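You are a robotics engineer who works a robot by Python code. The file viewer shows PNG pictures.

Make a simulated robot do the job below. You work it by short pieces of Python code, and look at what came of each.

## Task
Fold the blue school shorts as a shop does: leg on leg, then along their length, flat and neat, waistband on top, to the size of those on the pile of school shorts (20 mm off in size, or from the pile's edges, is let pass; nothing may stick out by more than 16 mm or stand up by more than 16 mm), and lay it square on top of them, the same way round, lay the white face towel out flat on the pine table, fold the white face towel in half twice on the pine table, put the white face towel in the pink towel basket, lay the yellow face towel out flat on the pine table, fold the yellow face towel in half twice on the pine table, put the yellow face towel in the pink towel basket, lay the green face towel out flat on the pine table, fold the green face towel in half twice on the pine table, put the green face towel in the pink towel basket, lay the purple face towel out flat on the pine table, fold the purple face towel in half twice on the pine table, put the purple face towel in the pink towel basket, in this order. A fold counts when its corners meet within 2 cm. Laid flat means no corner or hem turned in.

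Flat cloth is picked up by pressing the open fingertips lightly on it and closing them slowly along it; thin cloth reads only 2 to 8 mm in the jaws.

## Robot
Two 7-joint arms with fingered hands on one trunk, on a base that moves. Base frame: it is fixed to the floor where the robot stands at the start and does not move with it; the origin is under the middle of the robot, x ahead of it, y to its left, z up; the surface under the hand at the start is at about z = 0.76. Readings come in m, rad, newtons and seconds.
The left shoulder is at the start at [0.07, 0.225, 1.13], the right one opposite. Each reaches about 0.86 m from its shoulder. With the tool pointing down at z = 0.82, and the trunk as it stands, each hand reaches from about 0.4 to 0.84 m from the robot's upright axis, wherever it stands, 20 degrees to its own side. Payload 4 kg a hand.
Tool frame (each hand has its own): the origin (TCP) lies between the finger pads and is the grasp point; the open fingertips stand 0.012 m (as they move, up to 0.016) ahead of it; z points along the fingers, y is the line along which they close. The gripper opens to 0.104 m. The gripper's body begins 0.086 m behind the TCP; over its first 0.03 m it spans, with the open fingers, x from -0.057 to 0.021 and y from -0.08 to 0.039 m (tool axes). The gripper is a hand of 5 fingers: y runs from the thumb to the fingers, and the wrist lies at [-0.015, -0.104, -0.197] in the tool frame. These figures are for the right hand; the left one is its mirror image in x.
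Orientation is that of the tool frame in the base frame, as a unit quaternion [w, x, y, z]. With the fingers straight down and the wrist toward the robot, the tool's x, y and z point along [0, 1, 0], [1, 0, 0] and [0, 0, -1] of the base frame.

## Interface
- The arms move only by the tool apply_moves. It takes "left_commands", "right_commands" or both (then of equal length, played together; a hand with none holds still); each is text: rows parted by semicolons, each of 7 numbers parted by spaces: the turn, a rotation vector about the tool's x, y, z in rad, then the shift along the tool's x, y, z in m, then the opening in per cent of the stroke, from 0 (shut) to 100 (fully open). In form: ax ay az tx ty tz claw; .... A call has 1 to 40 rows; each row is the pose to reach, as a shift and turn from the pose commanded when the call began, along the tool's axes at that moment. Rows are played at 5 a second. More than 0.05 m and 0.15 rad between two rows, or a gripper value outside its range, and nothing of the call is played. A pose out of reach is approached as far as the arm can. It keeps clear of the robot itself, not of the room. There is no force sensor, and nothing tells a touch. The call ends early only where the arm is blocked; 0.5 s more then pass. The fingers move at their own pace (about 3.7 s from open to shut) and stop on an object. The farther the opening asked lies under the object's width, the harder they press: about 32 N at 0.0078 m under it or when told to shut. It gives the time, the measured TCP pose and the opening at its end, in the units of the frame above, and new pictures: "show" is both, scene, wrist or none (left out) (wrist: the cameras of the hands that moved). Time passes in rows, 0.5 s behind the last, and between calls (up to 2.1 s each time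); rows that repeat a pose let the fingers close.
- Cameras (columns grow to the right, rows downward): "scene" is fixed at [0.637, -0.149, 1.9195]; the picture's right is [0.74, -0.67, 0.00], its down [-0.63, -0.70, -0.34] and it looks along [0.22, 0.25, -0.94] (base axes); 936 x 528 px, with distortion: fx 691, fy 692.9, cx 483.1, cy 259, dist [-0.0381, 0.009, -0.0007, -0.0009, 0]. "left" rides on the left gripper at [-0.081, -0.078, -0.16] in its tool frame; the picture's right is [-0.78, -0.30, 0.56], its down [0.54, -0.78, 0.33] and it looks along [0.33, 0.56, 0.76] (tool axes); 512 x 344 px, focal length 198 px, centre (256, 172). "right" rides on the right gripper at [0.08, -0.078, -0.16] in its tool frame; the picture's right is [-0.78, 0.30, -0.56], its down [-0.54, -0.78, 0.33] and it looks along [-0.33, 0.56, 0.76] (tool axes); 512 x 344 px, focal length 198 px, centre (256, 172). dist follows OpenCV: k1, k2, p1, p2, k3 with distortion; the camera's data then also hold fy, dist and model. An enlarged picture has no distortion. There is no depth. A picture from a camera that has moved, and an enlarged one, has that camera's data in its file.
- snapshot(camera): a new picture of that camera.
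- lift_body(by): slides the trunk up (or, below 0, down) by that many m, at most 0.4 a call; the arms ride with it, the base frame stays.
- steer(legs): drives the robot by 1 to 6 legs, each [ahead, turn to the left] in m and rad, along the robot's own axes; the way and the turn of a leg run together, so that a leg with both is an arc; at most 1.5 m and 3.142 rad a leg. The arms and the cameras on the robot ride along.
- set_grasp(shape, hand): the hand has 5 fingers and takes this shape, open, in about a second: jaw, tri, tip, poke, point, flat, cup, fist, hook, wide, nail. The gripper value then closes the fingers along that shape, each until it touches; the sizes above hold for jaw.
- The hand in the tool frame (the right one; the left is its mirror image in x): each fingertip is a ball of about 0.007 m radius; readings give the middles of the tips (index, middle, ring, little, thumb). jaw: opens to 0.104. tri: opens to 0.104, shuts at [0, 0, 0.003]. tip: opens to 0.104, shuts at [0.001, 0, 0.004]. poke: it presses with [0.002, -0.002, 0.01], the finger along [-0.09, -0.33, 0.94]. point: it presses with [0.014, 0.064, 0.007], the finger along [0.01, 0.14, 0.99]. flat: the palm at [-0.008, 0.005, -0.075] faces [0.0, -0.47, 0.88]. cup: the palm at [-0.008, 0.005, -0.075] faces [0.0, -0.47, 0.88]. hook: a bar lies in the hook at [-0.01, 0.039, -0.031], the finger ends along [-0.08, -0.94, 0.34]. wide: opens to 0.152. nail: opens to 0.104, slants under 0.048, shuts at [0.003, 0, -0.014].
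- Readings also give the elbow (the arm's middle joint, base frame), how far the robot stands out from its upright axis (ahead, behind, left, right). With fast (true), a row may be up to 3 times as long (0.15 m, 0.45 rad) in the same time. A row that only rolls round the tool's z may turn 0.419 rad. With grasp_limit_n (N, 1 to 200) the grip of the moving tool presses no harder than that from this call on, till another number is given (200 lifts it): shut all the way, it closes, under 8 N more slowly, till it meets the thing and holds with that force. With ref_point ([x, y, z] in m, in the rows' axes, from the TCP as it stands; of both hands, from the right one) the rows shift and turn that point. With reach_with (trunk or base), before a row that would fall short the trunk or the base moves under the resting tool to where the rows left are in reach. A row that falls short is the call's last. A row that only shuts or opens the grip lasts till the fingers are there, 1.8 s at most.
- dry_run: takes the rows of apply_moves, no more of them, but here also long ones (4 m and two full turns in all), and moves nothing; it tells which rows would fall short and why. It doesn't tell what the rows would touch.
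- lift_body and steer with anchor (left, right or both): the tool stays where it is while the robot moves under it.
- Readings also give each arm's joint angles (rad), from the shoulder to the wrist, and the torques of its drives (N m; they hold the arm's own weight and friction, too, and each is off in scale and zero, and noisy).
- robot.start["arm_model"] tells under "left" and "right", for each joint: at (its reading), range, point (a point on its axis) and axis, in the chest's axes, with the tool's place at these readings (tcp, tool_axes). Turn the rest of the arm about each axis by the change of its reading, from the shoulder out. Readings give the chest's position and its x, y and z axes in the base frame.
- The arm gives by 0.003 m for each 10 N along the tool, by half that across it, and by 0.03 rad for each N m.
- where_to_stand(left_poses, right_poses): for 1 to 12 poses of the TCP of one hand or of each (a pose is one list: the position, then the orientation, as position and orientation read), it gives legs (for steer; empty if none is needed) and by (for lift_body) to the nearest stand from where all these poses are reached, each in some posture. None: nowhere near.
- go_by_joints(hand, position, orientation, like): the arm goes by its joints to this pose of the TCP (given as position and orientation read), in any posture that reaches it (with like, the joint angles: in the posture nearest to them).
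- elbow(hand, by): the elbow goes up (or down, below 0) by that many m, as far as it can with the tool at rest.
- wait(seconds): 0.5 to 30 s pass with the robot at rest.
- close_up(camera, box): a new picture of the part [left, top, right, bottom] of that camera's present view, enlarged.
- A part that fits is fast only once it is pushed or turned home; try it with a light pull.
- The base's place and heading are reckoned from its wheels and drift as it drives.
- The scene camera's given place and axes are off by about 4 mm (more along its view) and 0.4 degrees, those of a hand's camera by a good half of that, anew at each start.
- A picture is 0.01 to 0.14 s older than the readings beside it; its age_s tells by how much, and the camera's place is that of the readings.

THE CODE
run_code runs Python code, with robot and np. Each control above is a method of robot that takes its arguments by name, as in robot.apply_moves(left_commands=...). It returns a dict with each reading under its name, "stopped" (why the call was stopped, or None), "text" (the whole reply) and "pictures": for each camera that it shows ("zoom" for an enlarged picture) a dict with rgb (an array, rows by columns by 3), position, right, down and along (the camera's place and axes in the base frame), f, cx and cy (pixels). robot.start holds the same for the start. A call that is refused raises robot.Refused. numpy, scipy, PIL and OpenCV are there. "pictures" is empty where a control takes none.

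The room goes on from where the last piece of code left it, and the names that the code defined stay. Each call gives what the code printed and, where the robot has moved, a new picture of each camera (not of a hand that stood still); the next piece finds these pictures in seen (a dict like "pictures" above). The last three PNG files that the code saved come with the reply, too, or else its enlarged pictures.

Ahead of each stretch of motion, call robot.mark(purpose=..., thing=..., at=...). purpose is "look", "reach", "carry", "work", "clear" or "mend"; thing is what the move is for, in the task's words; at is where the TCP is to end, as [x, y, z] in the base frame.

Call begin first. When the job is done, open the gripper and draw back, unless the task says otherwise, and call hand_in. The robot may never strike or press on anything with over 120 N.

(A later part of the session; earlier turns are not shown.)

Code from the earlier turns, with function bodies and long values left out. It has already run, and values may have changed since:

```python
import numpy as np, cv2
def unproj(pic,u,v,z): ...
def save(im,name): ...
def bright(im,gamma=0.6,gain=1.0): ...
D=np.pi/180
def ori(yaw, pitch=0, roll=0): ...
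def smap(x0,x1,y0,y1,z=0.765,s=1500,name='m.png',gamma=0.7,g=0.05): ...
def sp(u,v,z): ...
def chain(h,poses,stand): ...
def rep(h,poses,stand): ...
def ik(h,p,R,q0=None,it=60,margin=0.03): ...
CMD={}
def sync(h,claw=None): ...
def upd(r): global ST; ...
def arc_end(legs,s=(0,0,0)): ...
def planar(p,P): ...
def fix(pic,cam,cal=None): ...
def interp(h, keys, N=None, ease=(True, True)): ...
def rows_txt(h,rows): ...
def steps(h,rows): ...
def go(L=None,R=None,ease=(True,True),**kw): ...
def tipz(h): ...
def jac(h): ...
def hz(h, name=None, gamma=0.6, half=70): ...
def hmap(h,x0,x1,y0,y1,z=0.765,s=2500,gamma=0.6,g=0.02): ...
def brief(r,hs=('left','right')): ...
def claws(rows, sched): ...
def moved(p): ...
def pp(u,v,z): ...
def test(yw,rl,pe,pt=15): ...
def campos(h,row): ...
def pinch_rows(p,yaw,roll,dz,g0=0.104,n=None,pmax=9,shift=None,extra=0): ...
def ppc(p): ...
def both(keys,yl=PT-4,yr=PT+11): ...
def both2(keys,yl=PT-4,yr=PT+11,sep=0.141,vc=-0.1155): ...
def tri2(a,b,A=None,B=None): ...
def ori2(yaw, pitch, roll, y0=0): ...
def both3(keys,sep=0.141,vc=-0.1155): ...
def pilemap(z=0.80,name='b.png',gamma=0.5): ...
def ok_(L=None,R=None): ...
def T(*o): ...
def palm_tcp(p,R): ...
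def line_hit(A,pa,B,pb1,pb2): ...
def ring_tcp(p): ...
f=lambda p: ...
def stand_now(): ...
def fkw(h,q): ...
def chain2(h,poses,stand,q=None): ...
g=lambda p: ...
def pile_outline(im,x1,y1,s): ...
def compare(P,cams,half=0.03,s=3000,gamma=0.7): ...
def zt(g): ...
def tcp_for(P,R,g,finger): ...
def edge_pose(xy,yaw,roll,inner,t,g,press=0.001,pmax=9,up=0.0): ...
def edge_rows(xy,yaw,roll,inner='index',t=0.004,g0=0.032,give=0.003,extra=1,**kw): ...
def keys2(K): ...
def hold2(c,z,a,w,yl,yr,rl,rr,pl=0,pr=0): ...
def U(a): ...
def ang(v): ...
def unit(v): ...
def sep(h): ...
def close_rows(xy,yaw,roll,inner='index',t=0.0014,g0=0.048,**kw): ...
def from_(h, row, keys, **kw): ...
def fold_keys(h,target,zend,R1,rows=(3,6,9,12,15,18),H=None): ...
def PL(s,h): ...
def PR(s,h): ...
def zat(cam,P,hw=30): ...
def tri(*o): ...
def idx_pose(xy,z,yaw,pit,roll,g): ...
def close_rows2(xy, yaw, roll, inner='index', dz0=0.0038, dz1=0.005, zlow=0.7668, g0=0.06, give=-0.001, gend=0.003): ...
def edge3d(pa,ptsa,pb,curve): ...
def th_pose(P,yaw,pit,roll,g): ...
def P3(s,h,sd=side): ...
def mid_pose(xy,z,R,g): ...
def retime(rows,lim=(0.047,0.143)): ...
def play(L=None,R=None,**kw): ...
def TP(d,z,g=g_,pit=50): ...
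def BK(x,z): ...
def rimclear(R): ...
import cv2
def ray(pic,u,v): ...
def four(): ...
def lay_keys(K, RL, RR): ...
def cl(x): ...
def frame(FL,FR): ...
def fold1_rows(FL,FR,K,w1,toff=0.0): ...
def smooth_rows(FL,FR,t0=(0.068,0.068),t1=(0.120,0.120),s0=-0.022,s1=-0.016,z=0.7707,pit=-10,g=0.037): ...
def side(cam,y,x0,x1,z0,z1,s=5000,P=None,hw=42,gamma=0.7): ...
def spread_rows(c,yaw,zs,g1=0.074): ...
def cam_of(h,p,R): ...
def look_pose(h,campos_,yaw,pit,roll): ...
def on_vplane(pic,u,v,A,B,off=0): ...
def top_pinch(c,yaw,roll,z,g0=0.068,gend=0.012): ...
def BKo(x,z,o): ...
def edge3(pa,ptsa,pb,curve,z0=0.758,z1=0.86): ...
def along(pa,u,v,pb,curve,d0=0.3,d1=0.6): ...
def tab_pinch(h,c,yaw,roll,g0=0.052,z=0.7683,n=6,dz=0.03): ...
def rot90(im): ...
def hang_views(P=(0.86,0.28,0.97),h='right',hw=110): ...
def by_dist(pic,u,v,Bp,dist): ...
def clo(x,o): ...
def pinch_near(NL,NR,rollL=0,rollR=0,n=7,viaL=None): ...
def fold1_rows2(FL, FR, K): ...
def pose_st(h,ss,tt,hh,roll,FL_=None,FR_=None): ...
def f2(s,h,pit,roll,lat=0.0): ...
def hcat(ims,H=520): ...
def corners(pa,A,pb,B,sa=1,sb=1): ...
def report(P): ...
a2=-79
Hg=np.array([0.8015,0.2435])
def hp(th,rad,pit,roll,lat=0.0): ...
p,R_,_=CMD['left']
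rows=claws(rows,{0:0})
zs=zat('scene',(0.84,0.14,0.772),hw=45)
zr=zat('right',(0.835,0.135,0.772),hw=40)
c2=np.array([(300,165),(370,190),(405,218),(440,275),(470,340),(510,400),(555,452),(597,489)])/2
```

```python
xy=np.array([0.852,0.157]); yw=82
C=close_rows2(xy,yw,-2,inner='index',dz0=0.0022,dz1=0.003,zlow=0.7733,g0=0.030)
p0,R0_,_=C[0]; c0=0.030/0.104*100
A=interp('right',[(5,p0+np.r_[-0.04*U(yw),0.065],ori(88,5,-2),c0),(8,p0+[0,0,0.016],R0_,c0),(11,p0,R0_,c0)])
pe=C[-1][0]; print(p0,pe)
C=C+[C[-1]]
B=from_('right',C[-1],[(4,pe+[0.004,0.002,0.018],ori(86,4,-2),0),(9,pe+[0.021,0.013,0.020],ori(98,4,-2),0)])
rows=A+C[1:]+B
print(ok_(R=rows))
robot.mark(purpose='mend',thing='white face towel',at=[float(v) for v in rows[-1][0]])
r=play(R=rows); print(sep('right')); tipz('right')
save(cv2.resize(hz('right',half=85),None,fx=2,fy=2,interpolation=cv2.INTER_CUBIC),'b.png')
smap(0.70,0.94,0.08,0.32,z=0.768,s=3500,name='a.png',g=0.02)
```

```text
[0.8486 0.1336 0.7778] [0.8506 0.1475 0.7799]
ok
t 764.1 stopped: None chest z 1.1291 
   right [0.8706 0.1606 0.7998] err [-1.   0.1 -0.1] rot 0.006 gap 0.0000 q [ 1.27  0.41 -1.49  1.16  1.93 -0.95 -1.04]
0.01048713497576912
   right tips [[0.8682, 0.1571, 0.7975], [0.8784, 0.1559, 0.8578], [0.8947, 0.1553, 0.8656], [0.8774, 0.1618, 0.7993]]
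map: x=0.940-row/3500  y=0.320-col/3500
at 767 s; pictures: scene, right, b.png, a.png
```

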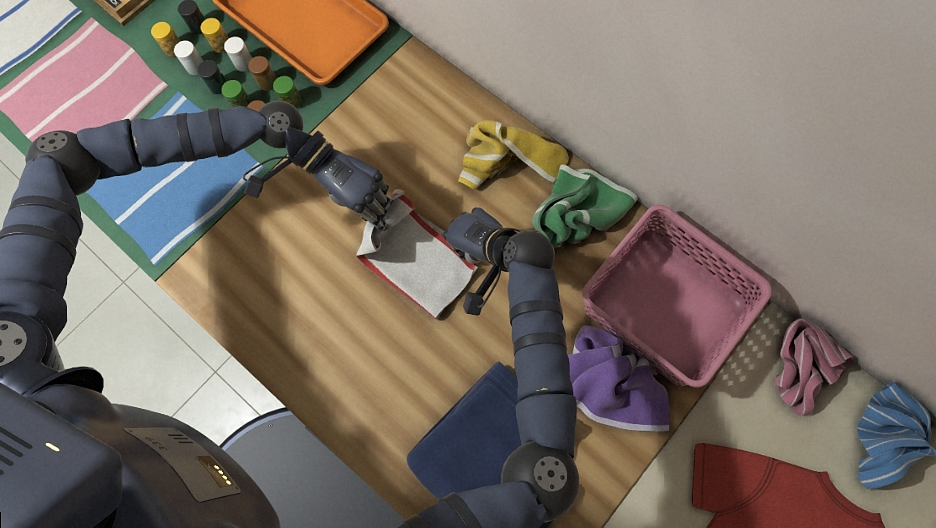

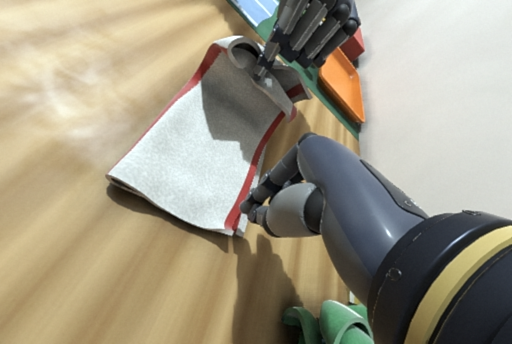

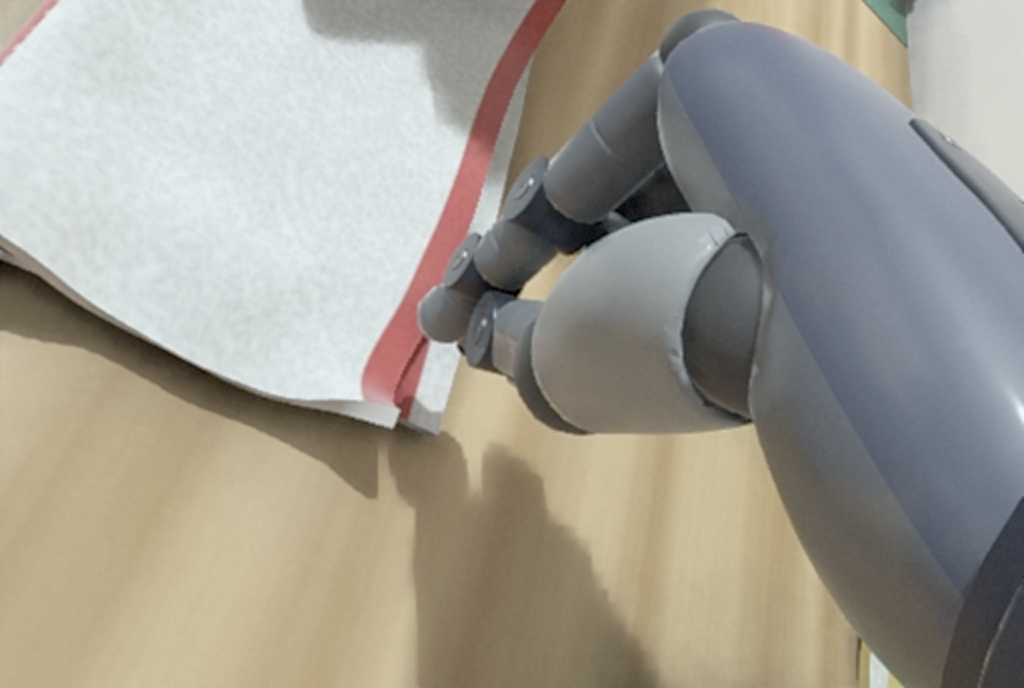

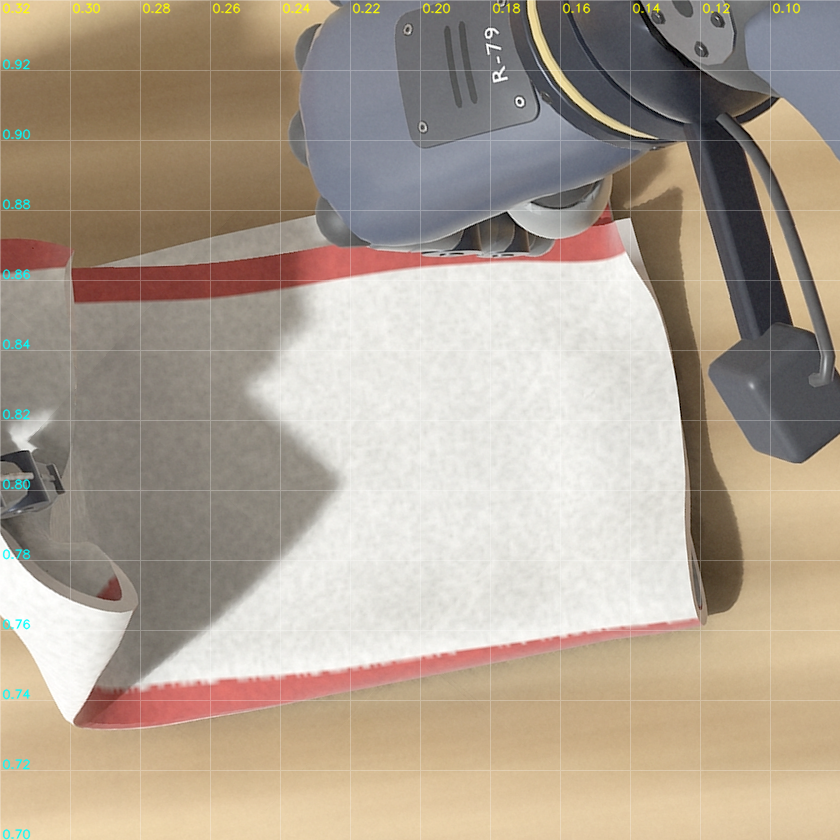

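```python
zs=zat('scene',(0.868,0.145,0.772),hw=36); zr=zat('right',(0.868,0.145,0.772),hw=42)
save(bright(zs['rgb'],0.9),'a.png'); save(cv2.resize(bright(zr['rgb'],0.8),None,fx=2,fy=2,interpolation=cv2.INTER_CUBIC),'b.png')
```

```text
at 770 s; pictures: a.png, b.png
```

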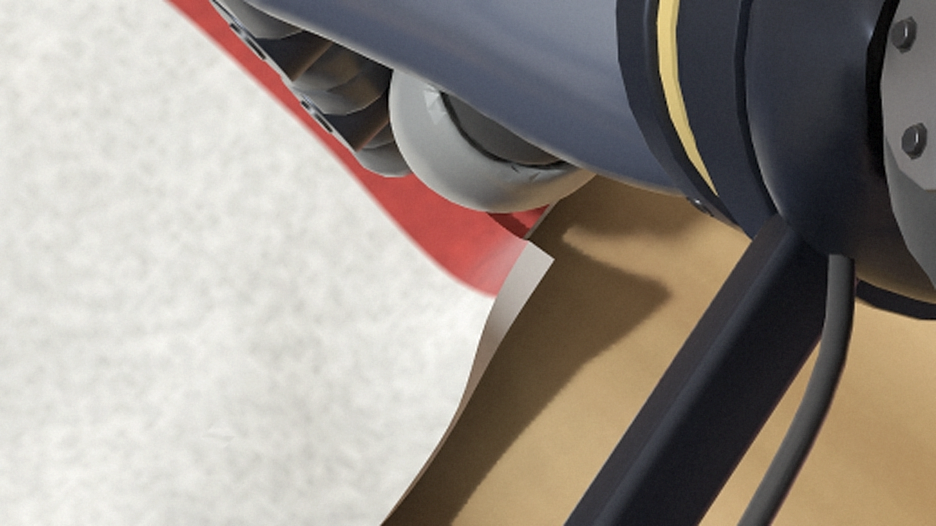

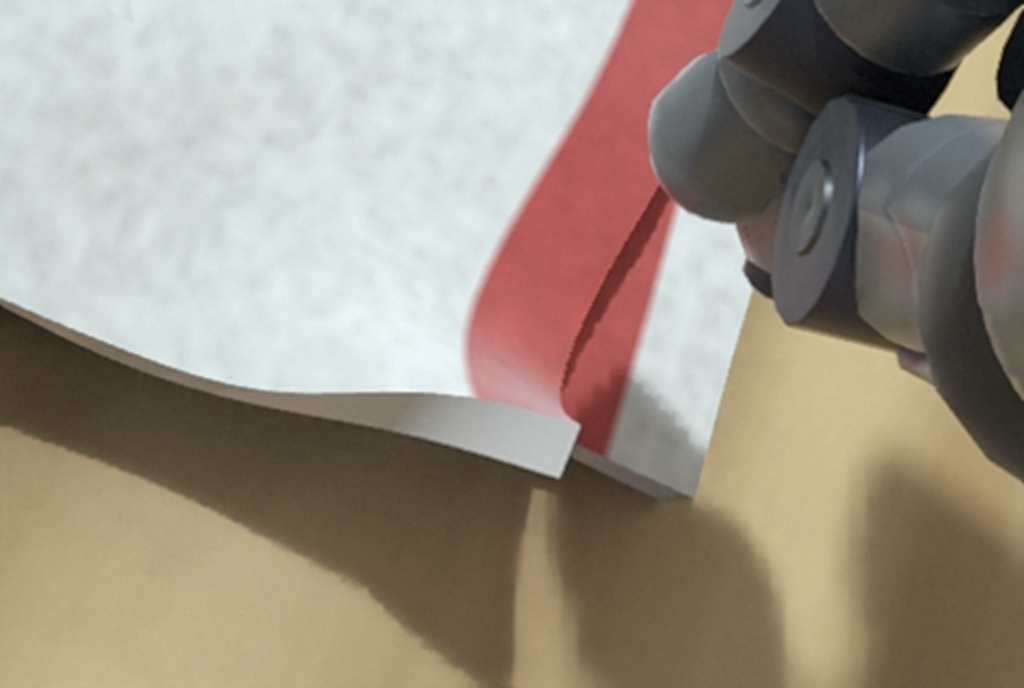

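```python
print(tri((zs,529,240),(zr,581/2,425/2)), tri((zs,554,260),(zr,560/2,478/2)), tri((zs,496,296),(zr,476/2,398/2)))
print(unproj(zr,696/2,497/2,0.765))
print(edge3(zs,[(470,385),(450,425),(420,472),(390,515)],zr,np.array([(0,298),(100,338),(200,376),(270,392),(400,393),(476,398)])/2))
```

```text
(array([0.8766, 0.1437, 0.7701]), np.float64(7.16175820791459e-05)) (array([0.8776, 0.1396, 0.7686]), np.float64(4.291688460593031e-05)) (array([0.8687, 0.1419, 0.7657]), np.float64(0.00017582533046082852))
[0.8919 0.1472 0.765 ]
[[0.8559 0.1323 0.775 ]
 [0.8527 0.1332 0.7615]
 [0.8457 0.1316 0.759 ]
 [0.8386 0.1298 0.759 ]]
at 770 s; pictures: none, as the robot has not moved
```

```python
xy=np.array([0.860,0.178]); yw=98
C=close_rows2(xy,yw,-2,inner='index',dz0=-0.0015,dz1=0.0005,zlow=0.7743,g0=0.040)
p0,R0_,_=C[0]; c0=0.040/0.104*100
A=claws(interp('right',[(6,p0+[0,0,0.014],R0_,c0),(9,p0,R0_,c0)]),{0:c0})
pe=C[-1][0]; print(p0,pe)
C=C+[C[-1]]
B=from_('right',C[-1],[(4,pe+[0.003,-0.002,0.018],ori(98,2,-2),0)])
rows=A+C[1:]+B
print(ok_(R=rows))
robot.mark(purpose='mend',thing='white face towel',at=[float(v) for v in rows[-1][0]])
r=play(R=rows); print(sep('right')); tipz('right')
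save(cv2.resize(hz('right',half=85),None,fx=2,fy=2,interpolation=cv2.INTER_CUBIC),'b.png')
smap(0.70,0.94,0.08,0.32,z=0.768,s=3500,name='a.png',g=0.02)
```

```text
[0.8638 0.1499 0.7768] [0.8611 0.1689 0.7797]
ok
t 777.3 stopped: None chest z 1.1287 
   right [0.8643 0.1672 0.7974] err [ 0.2  0.3 -0.3] rot 0.005 gap 0.0000 q [ 1.3   0.39 -1.53  1.18  1.9  -0.94 -0.98]
0.01587356292708099
   right tips [[0.8627, 0.1723, 0.792], [0.8724, 0.1625, 0.8532], [0.8883, 0.1618, 0.8608], [0.8657, 0.1567, 0.7928]]
map: x=0.940-row/3500  y=0.320-col/3500
at 777 s; pictures: scene, right, b.png, a.png
```

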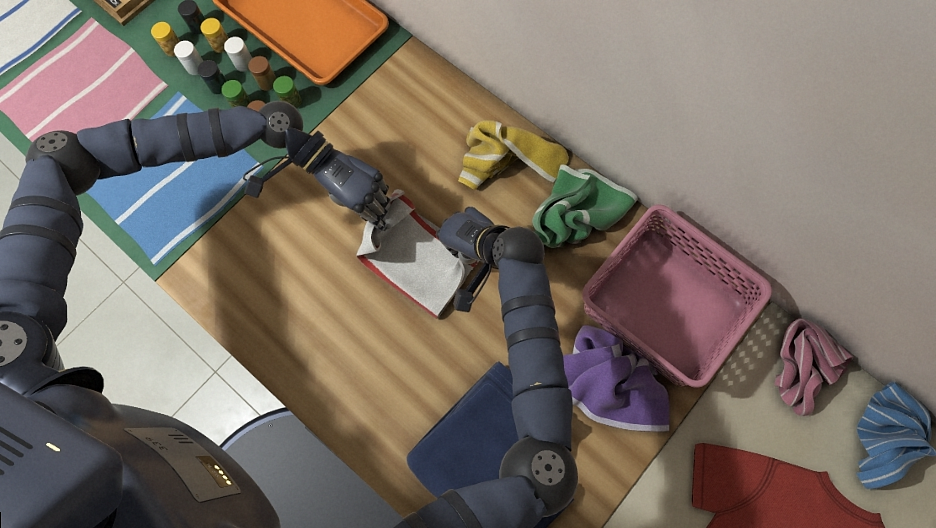

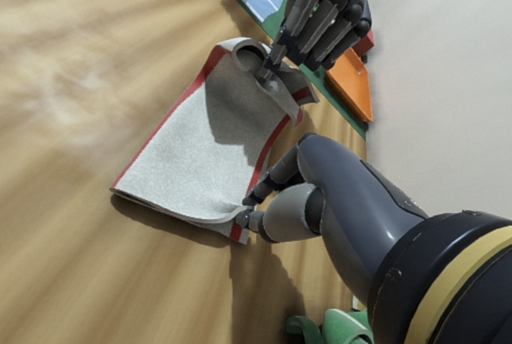

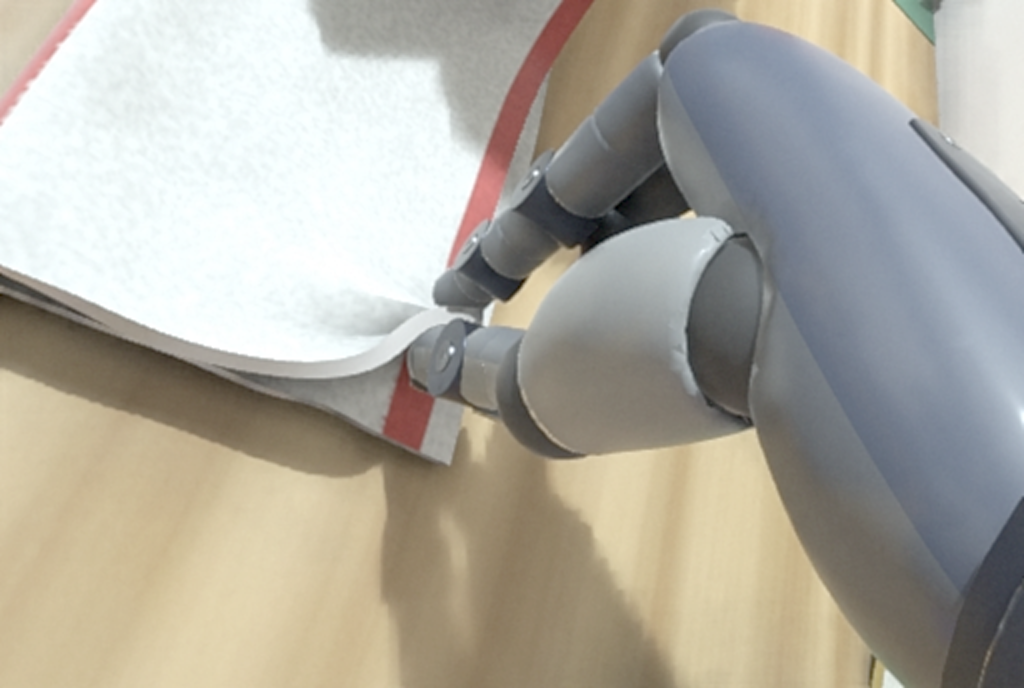

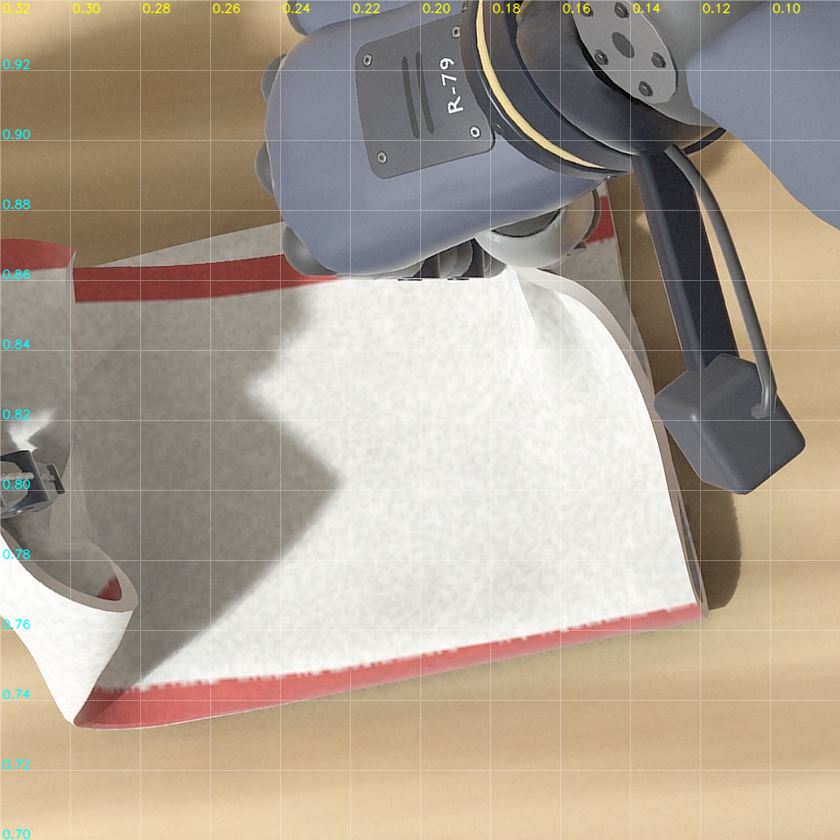

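```python
p,R_,_=CMD['right']
rows=interp('right',[(5,p+[0.011,0.001,-0.002],ori(100,-2,4),0)])
r=play(R=rows); print(sep('right')); tipz('right')
save(hmap('right',0.74,0.92,0.10,0.28,z=0.765,s=4500),'b.png')
smap(0.70,0.94,0.08,0.32,z=0.768,s=3500,name='a.png',g=0.02)
```

```text
t 778.7 stopped: None chest z 1.1287 
   right [0.8747 0.1689 0.7953] err [-0.4  1.  -0.4] rot 0.003 gap 0.0000 q [ 1.31  0.26 -1.52  0.94  1.96 -1.12 -1.06]
0.016438978070427615
   right tips [[0.873, 0.1729, 0.7914], [0.8875, 0.1709, 0.8533], [0.9037, 0.1726, 0.8585], [0.8766, 0.1569, 0.7911]]
map: x=0.940-row/3500  y=0.320-col/3500
at 779 s; pictures: scene, right, b.png, a.png
```

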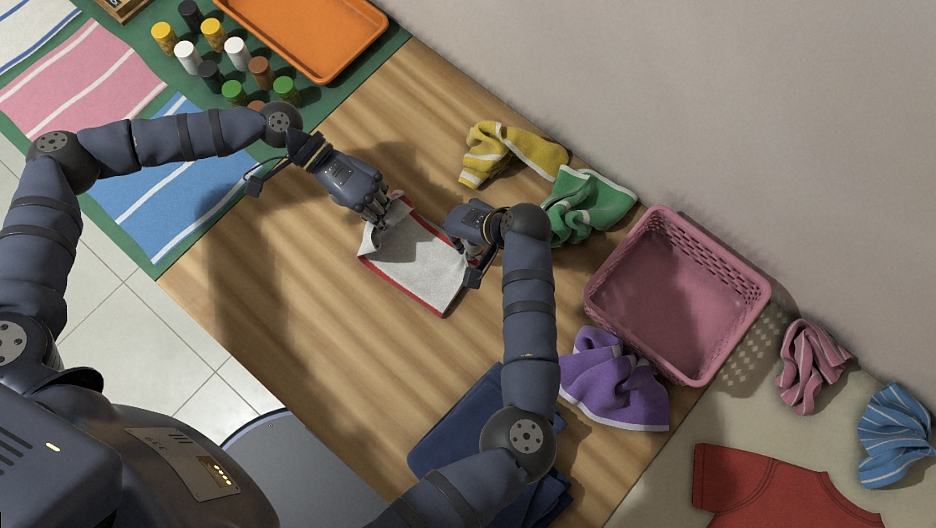

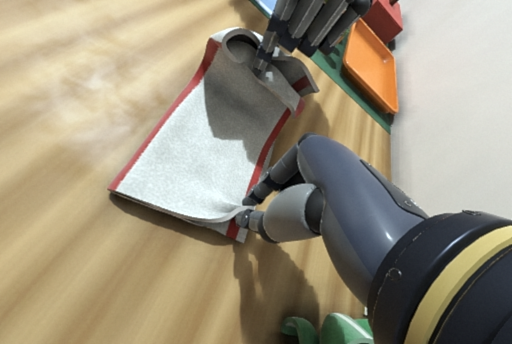

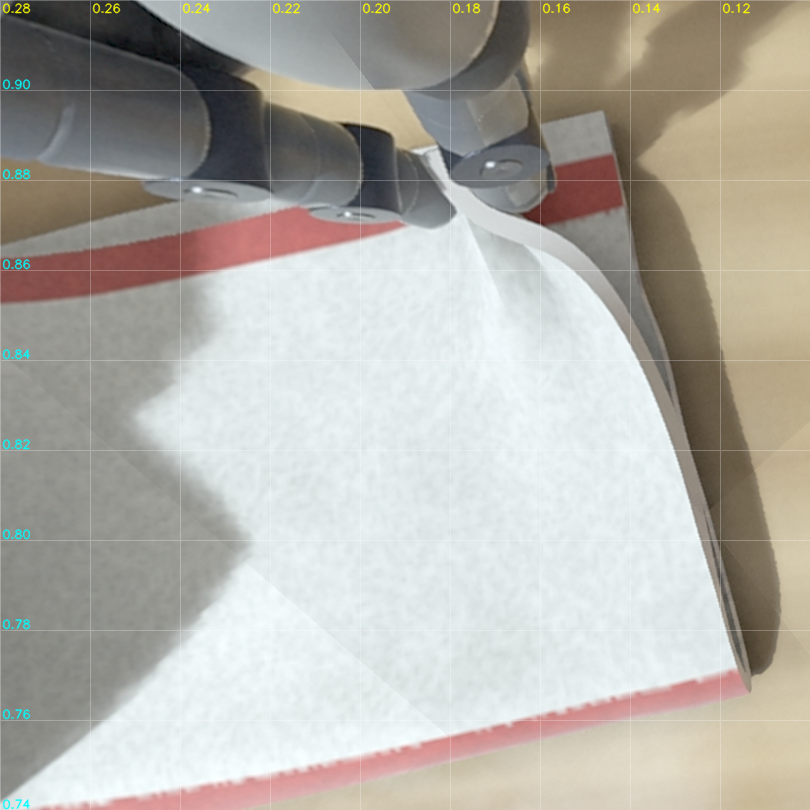

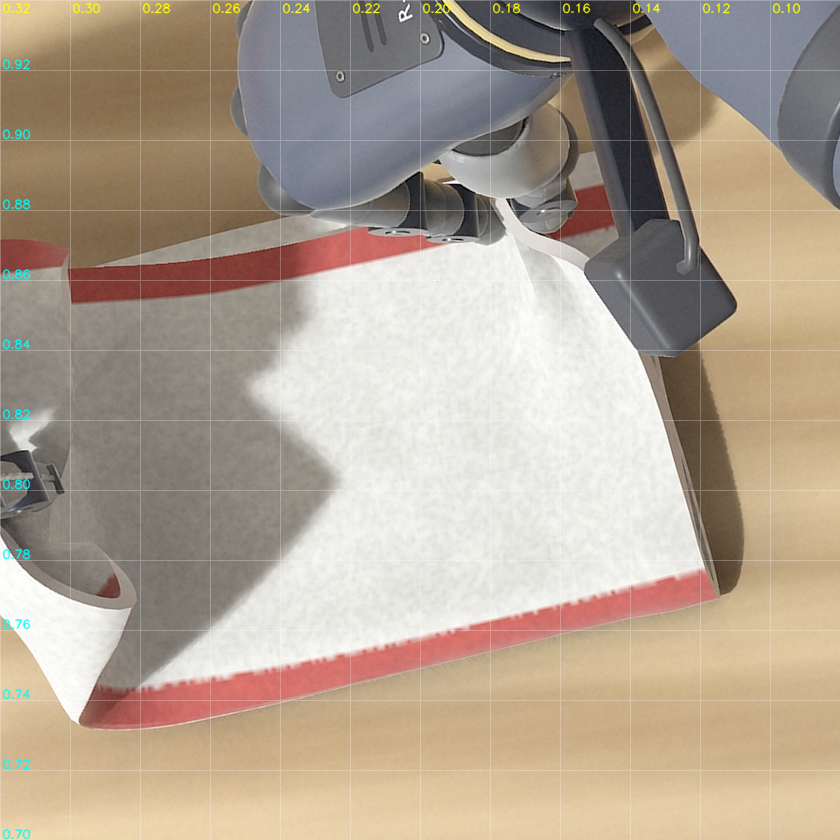

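```python
p,R_,_=CMD['right']
rows=interp('right',[(4,p+[0.004,0.006,0.022],ori(101,-2,8),0),(8,p+[0.012,0.009,0.018],ori(102,-2,10),0),(12,p+[0.012,0.008,-0.006],ori(102,-4,8),0)])
r=play(R=rows); print(sep('right')); tipz('right')
save(hmap('right',0.74,0.92,0.10,0.28,z=0.765,s=4500),'b.png')
smap(0.70,0.94,0.08,0.32,z=0.768,s=3500,name='a.png',g=0.02)
```

```text
t 781.7 stopped: None chest z 1.1287 
   right [0.8876 0.1761 0.7896] err [ 0.5  0.2 -0.1] rot 0.001 gap 0.0000 q [ 1.32  0.09 -1.49  0.6   1.98 -1.28 -1.2 ]
0.016438978070427615
   right tips [[0.8855, 0.1799, 0.7856], [0.9037, 0.1816, 0.8465], [0.9202, 0.1842, 0.8506], [0.8897, 0.164, 0.7859]]
map: x=0.940-row/3500  y=0.320-col/3500
at 782 s; pictures: scene, right, b.png, a.png
```

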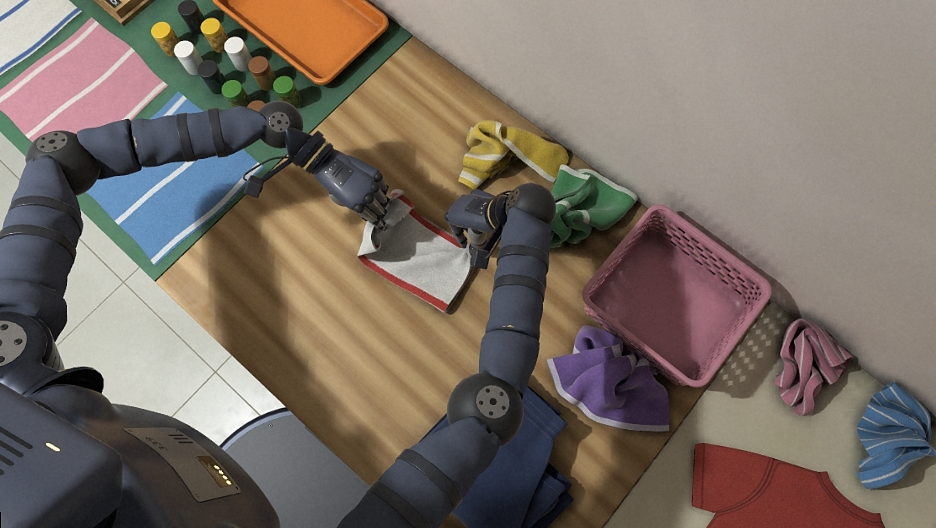

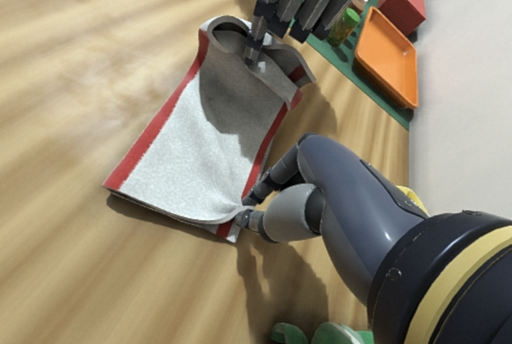

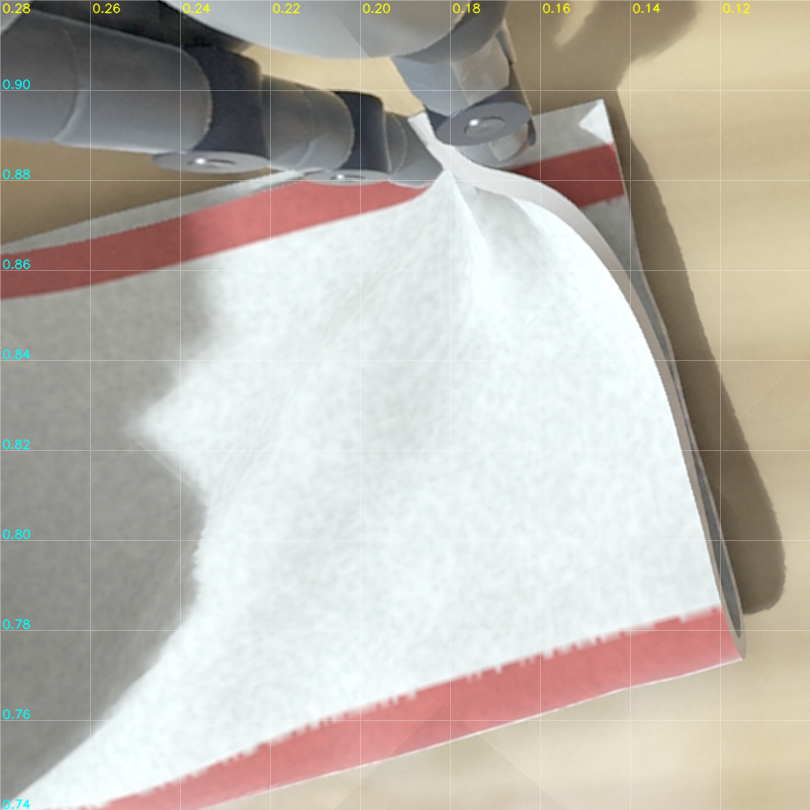

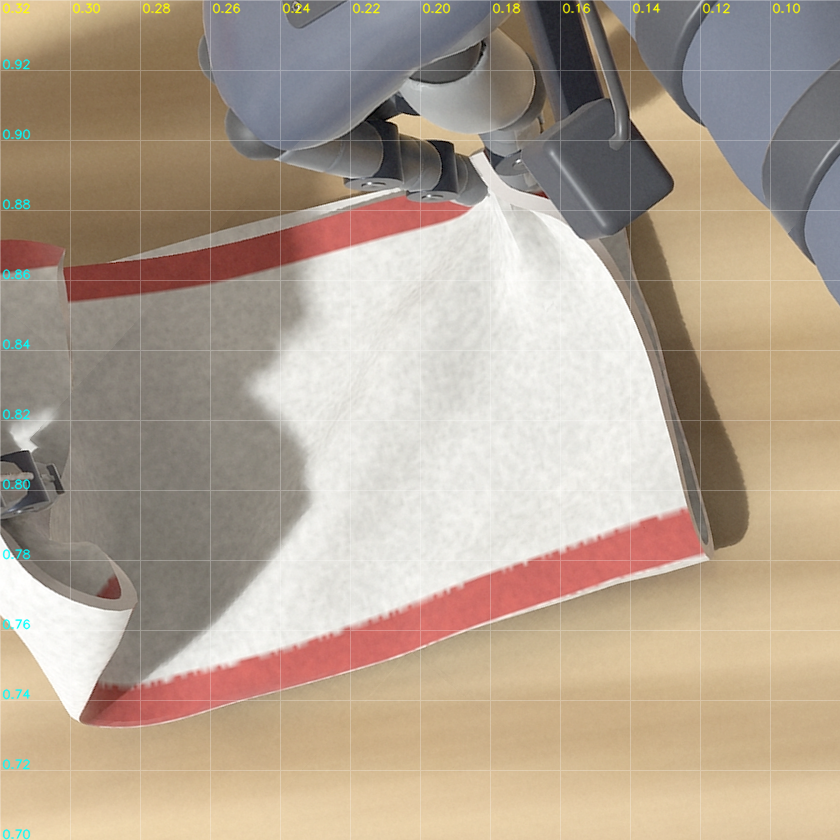

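```python
p,R_,_=CMD['right']; g=0.037; c=g/0.104*100
keys=[(3,p+[0.001,-0.004,-0.004],ori(102,-4,6),c),(7,*idx_pose((0.881,0.186),0.780,102,-10,2,g),c),(9,*idx_pose((0.883,0.178),0.7765,102,-10,0,g),c),(15,*idx_pose((0.890,0.146),0.7755,102,-10,-2,g),c),(18,*idx_pose((0.891,0.140),0.795,102,-6,-2,g),c),(27,(0.83,-0.04,0.92),ori(100,12,-3),66)]
rows=claws(interp('right',keys),{0:c,20:66})
print(ok_(R=rows))
robot.mark(purpose='mend',thing='white face towel',at=[0.89,0.13,0.78])
r=play(R=rows)
zr=zat('right',(0.83,0.18,0.785),hw=62); save(cv2.resize(bright(zr['rgb'],0.7),None,fx=2,fy=2,interpolation=cv2.INTER_CUBIC),'b.png')
smap(0.70,0.94,0.08,0.32,z=0.768,s=3500,name='a.png',g=0.02)
```

```text
ok
t 787.4 stopped: None chest z 1.1294 
   right [ 0.83   -0.0401  0.9201] err [ 0.  -0.1  0.1] rot 0.003 gap 0.0673 q [ 1.32  1.02 -1.32  1.56  2.2  -1.18 -1.24]
map: x=0.940-row/3500  y=0.320-col/3500
at 787 s; pictures: scene, right, b.png, a.png
```

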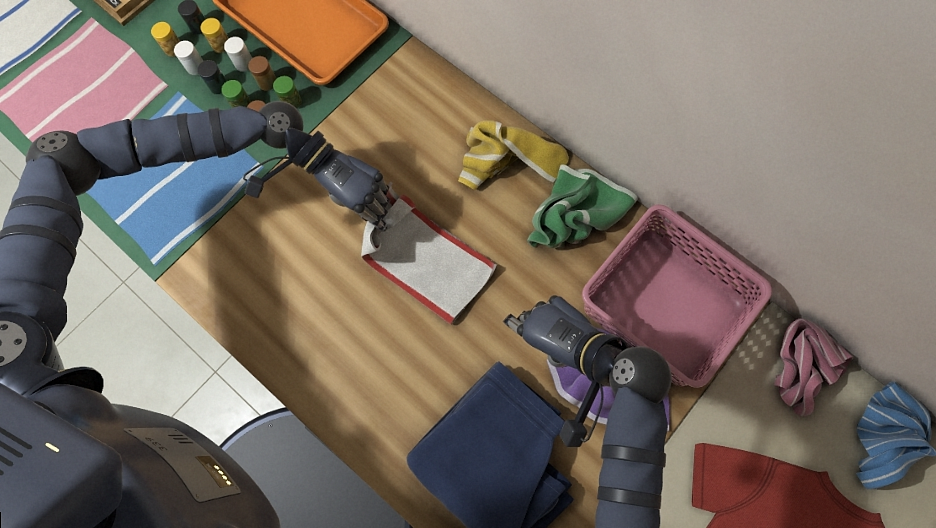

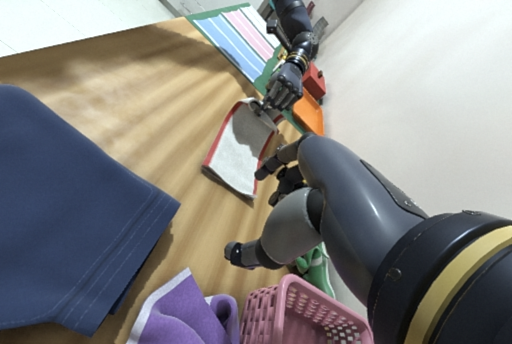

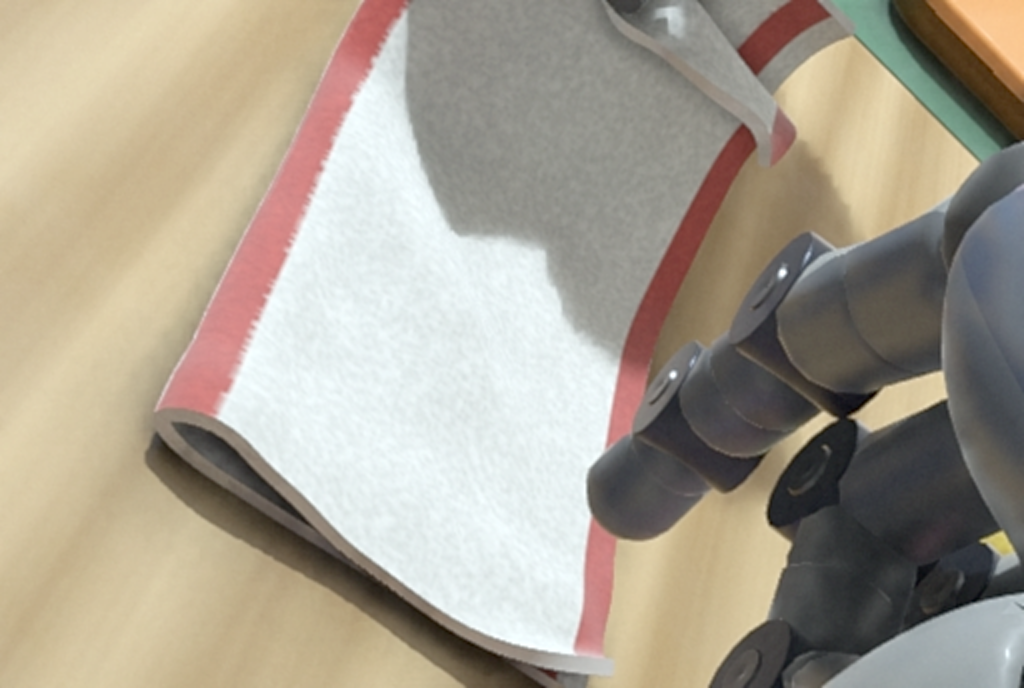

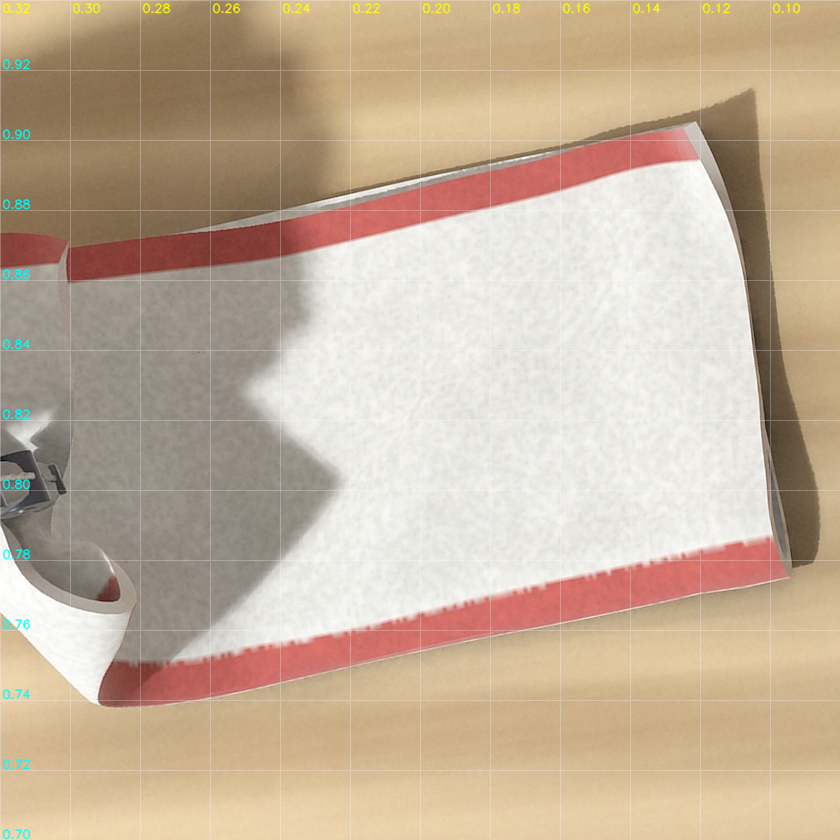

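```python
zs=zat('scene',(0.885,0.12,0.772),hw=36); zr=zat('right',(0.885,0.12,0.772),hw=30)
save(bright(zs['rgb'],0.9),'a.png'); save(cv2.resize(bright(zr['rgb'],0.7),None,fx=2,fy=2,interpolation=cv2.INTER_CUBIC),'b.png')
```

```text
at 787 s; pictures: a.png, b.png
```

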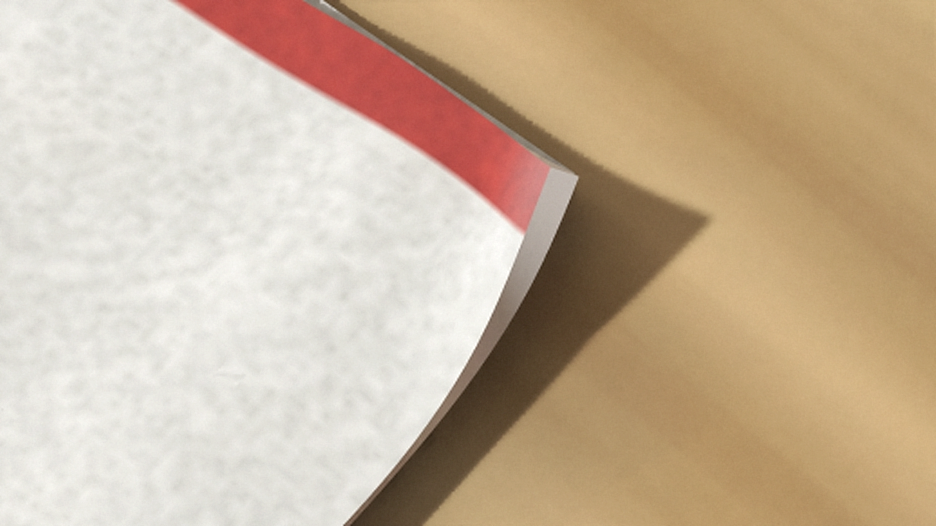

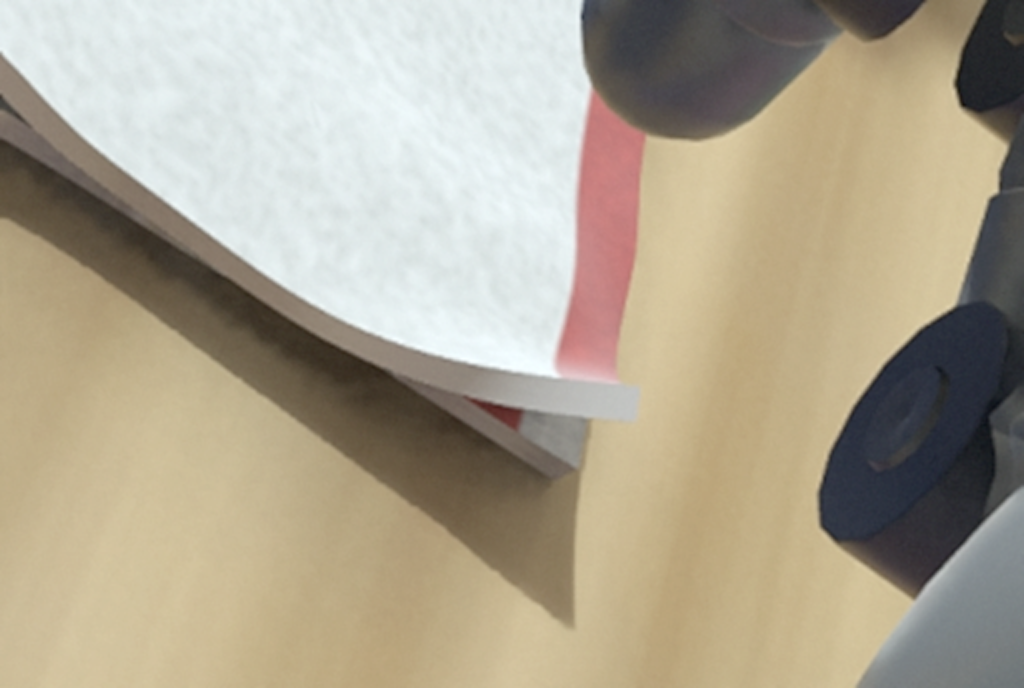

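```python
print(unproj(zr,580/2,467/2,0.765), tri((zs,578,177),(zr,638/2,421/2)))
a2=-78.5; Hg=np.array([0.8085,0.2330])
pt=np.array([0.8245,0.153,0.7853])
rows=interp('left',[(4,*hp(100,0.084,14,4)),(8,*hp(68,0.084,2,4)),(12,pt+np.r_[-0.011*U(a2),0.035],ori(a2,-6,4),0),(16,pt+np.r_[-0.001*U(a2),0.012],ori(a2,-14,4),0)])
print([r_[0].round(3) for r_ in rows[3::4]]); print(ok_(L=rows))
robot.mark(purpose='work',thing='white face towel',at=[float(v) for v in rows[-1][0]])
r=play(L=rows); print(sep('left')); tipz('left')
zr=zat('right',(0.83,0.14,0.785),hw=56); save(cv2.resize(bright(zr['rgb'],0.7),None,fx=2,fy=2,interpolation=cv2.INTER_CUBIC),'b.png')
smap(0.70,0.94,0.06,0.30,z=0.772,s=3500,name='a.png',g=0.02)
```

```text
[0.9028 0.1205 0.765 ] (array([0.9015, 0.1185, 0.7796]), np.float64(0.0010700719279647707))
[array([0.806, 0.247, 0.853]), array([0.815, 0.202, 0.848]), array([0.822, 0.164, 0.82 ]), array([0.824, 0.154, 0.797])]
ok
t 791.1 stopped: None chest z 1.1285 
   left [0.8243 0.1541 0.7974] err [-0.   0.1  0.1] rot 0.005 gap 0.0053 q [ 1.58  0.22 -1.95  1.34  1.81 -0.82 -0.52]
0.01722933544858884
   left tips [[0.8243, 0.1469, 0.7911], [0.832, 0.1431, 0.8545], [0.8465, 0.1461, 0.8643], [0.8208, 0.1629, 0.7962]]
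map: x=0.940-row/3500  y=0.300-col/3500
at 791 s; pictures: scene, left, b.png, a.png
```

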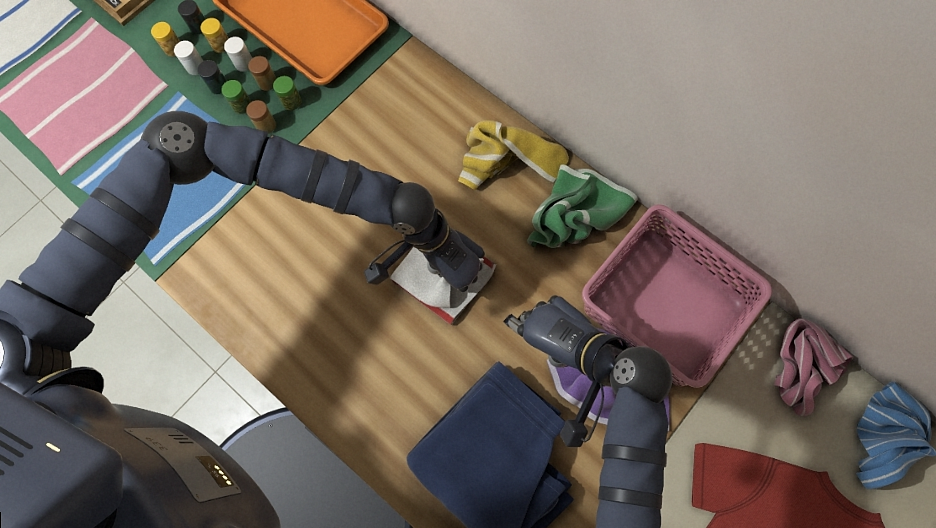

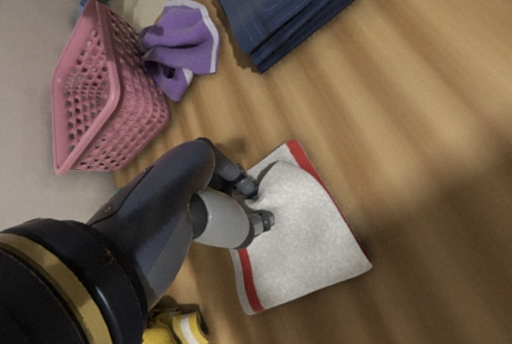

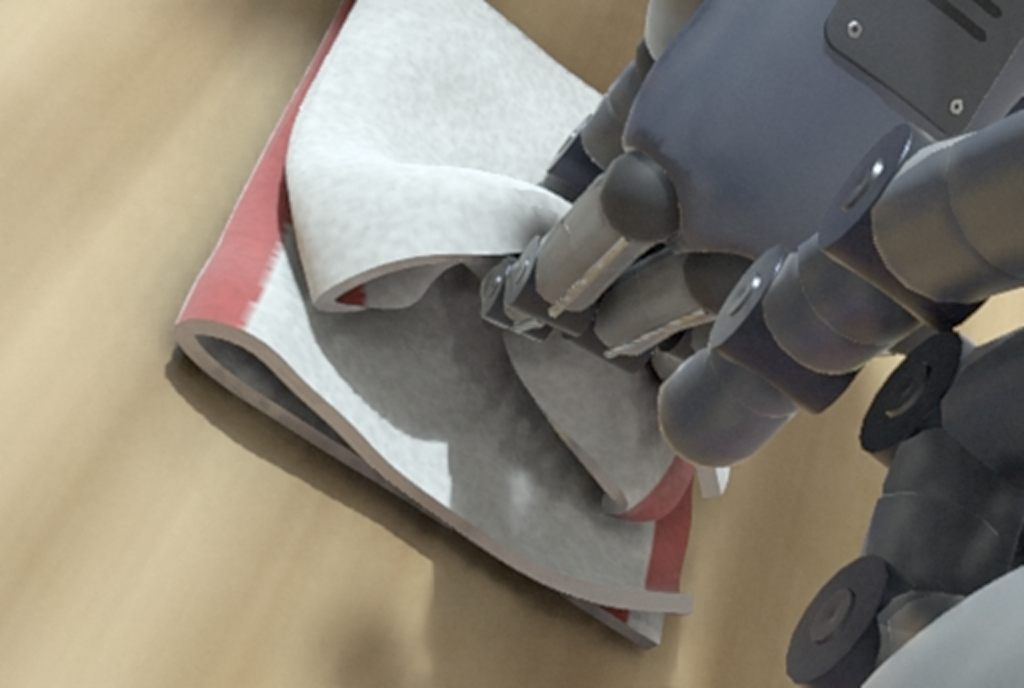

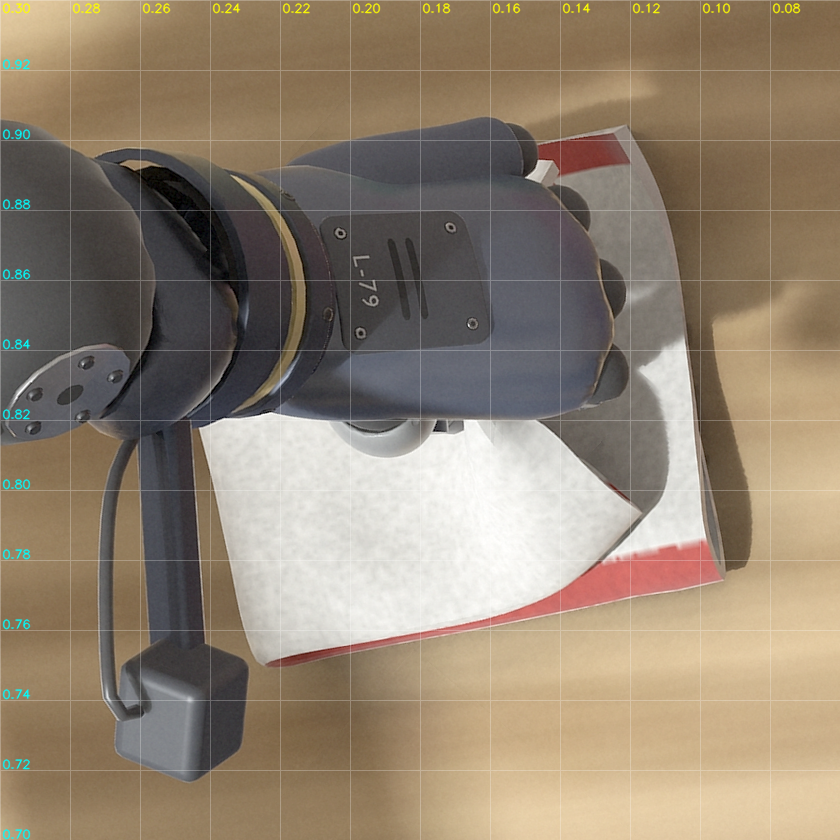

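```python
p,R_,_=CMD['left']
rows=interp('left',[(3,p+np.r_[0.004*U(a2),0.012],ori(a2,-20,6),0),(7,p+np.r_[0.016*U(a2),0.014],ori(a2,-28,10),0)])
r=play(L=rows); print(sep('left')); tipz('left')
zr=zat('right',(0.83,0.14,0.785),hw=56); save(cv2.resize(bright(zr['rgb'],0.7),None,fx=2,fy=2,interpolation=cv2.INTER_CUBIC),'b.png')
smap(0.70,0.94,0.06,0.30,z=0.772,s=3500,name='a.png',g=0.02)
save(hmap('left',0.72,0.92,0.08,0.28,z=0.772,s=4000),'c.png')
```

```text
t 792.7 stopped: None chest z 1.1285 
   left [0.8274 0.1377 0.8114] err [-0.1 -0.6  0.1] rot 0.002 gap 0.0046 q [ 1.68  0.03 -2.04  1.29  1.69 -0.95 -0.29]
0.017736121334722535
   left tips [[0.8296, 0.1334, 0.8044], [0.8328, 0.1127, 0.8641], [0.8468, 0.1134, 0.8752], [0.8235, 0.1472, 0.8137]]
map: x=0.940-row/3500  y=0.300-col/3500
at 793 s; pictures: scene, left, b.png, a.png, c.png
```

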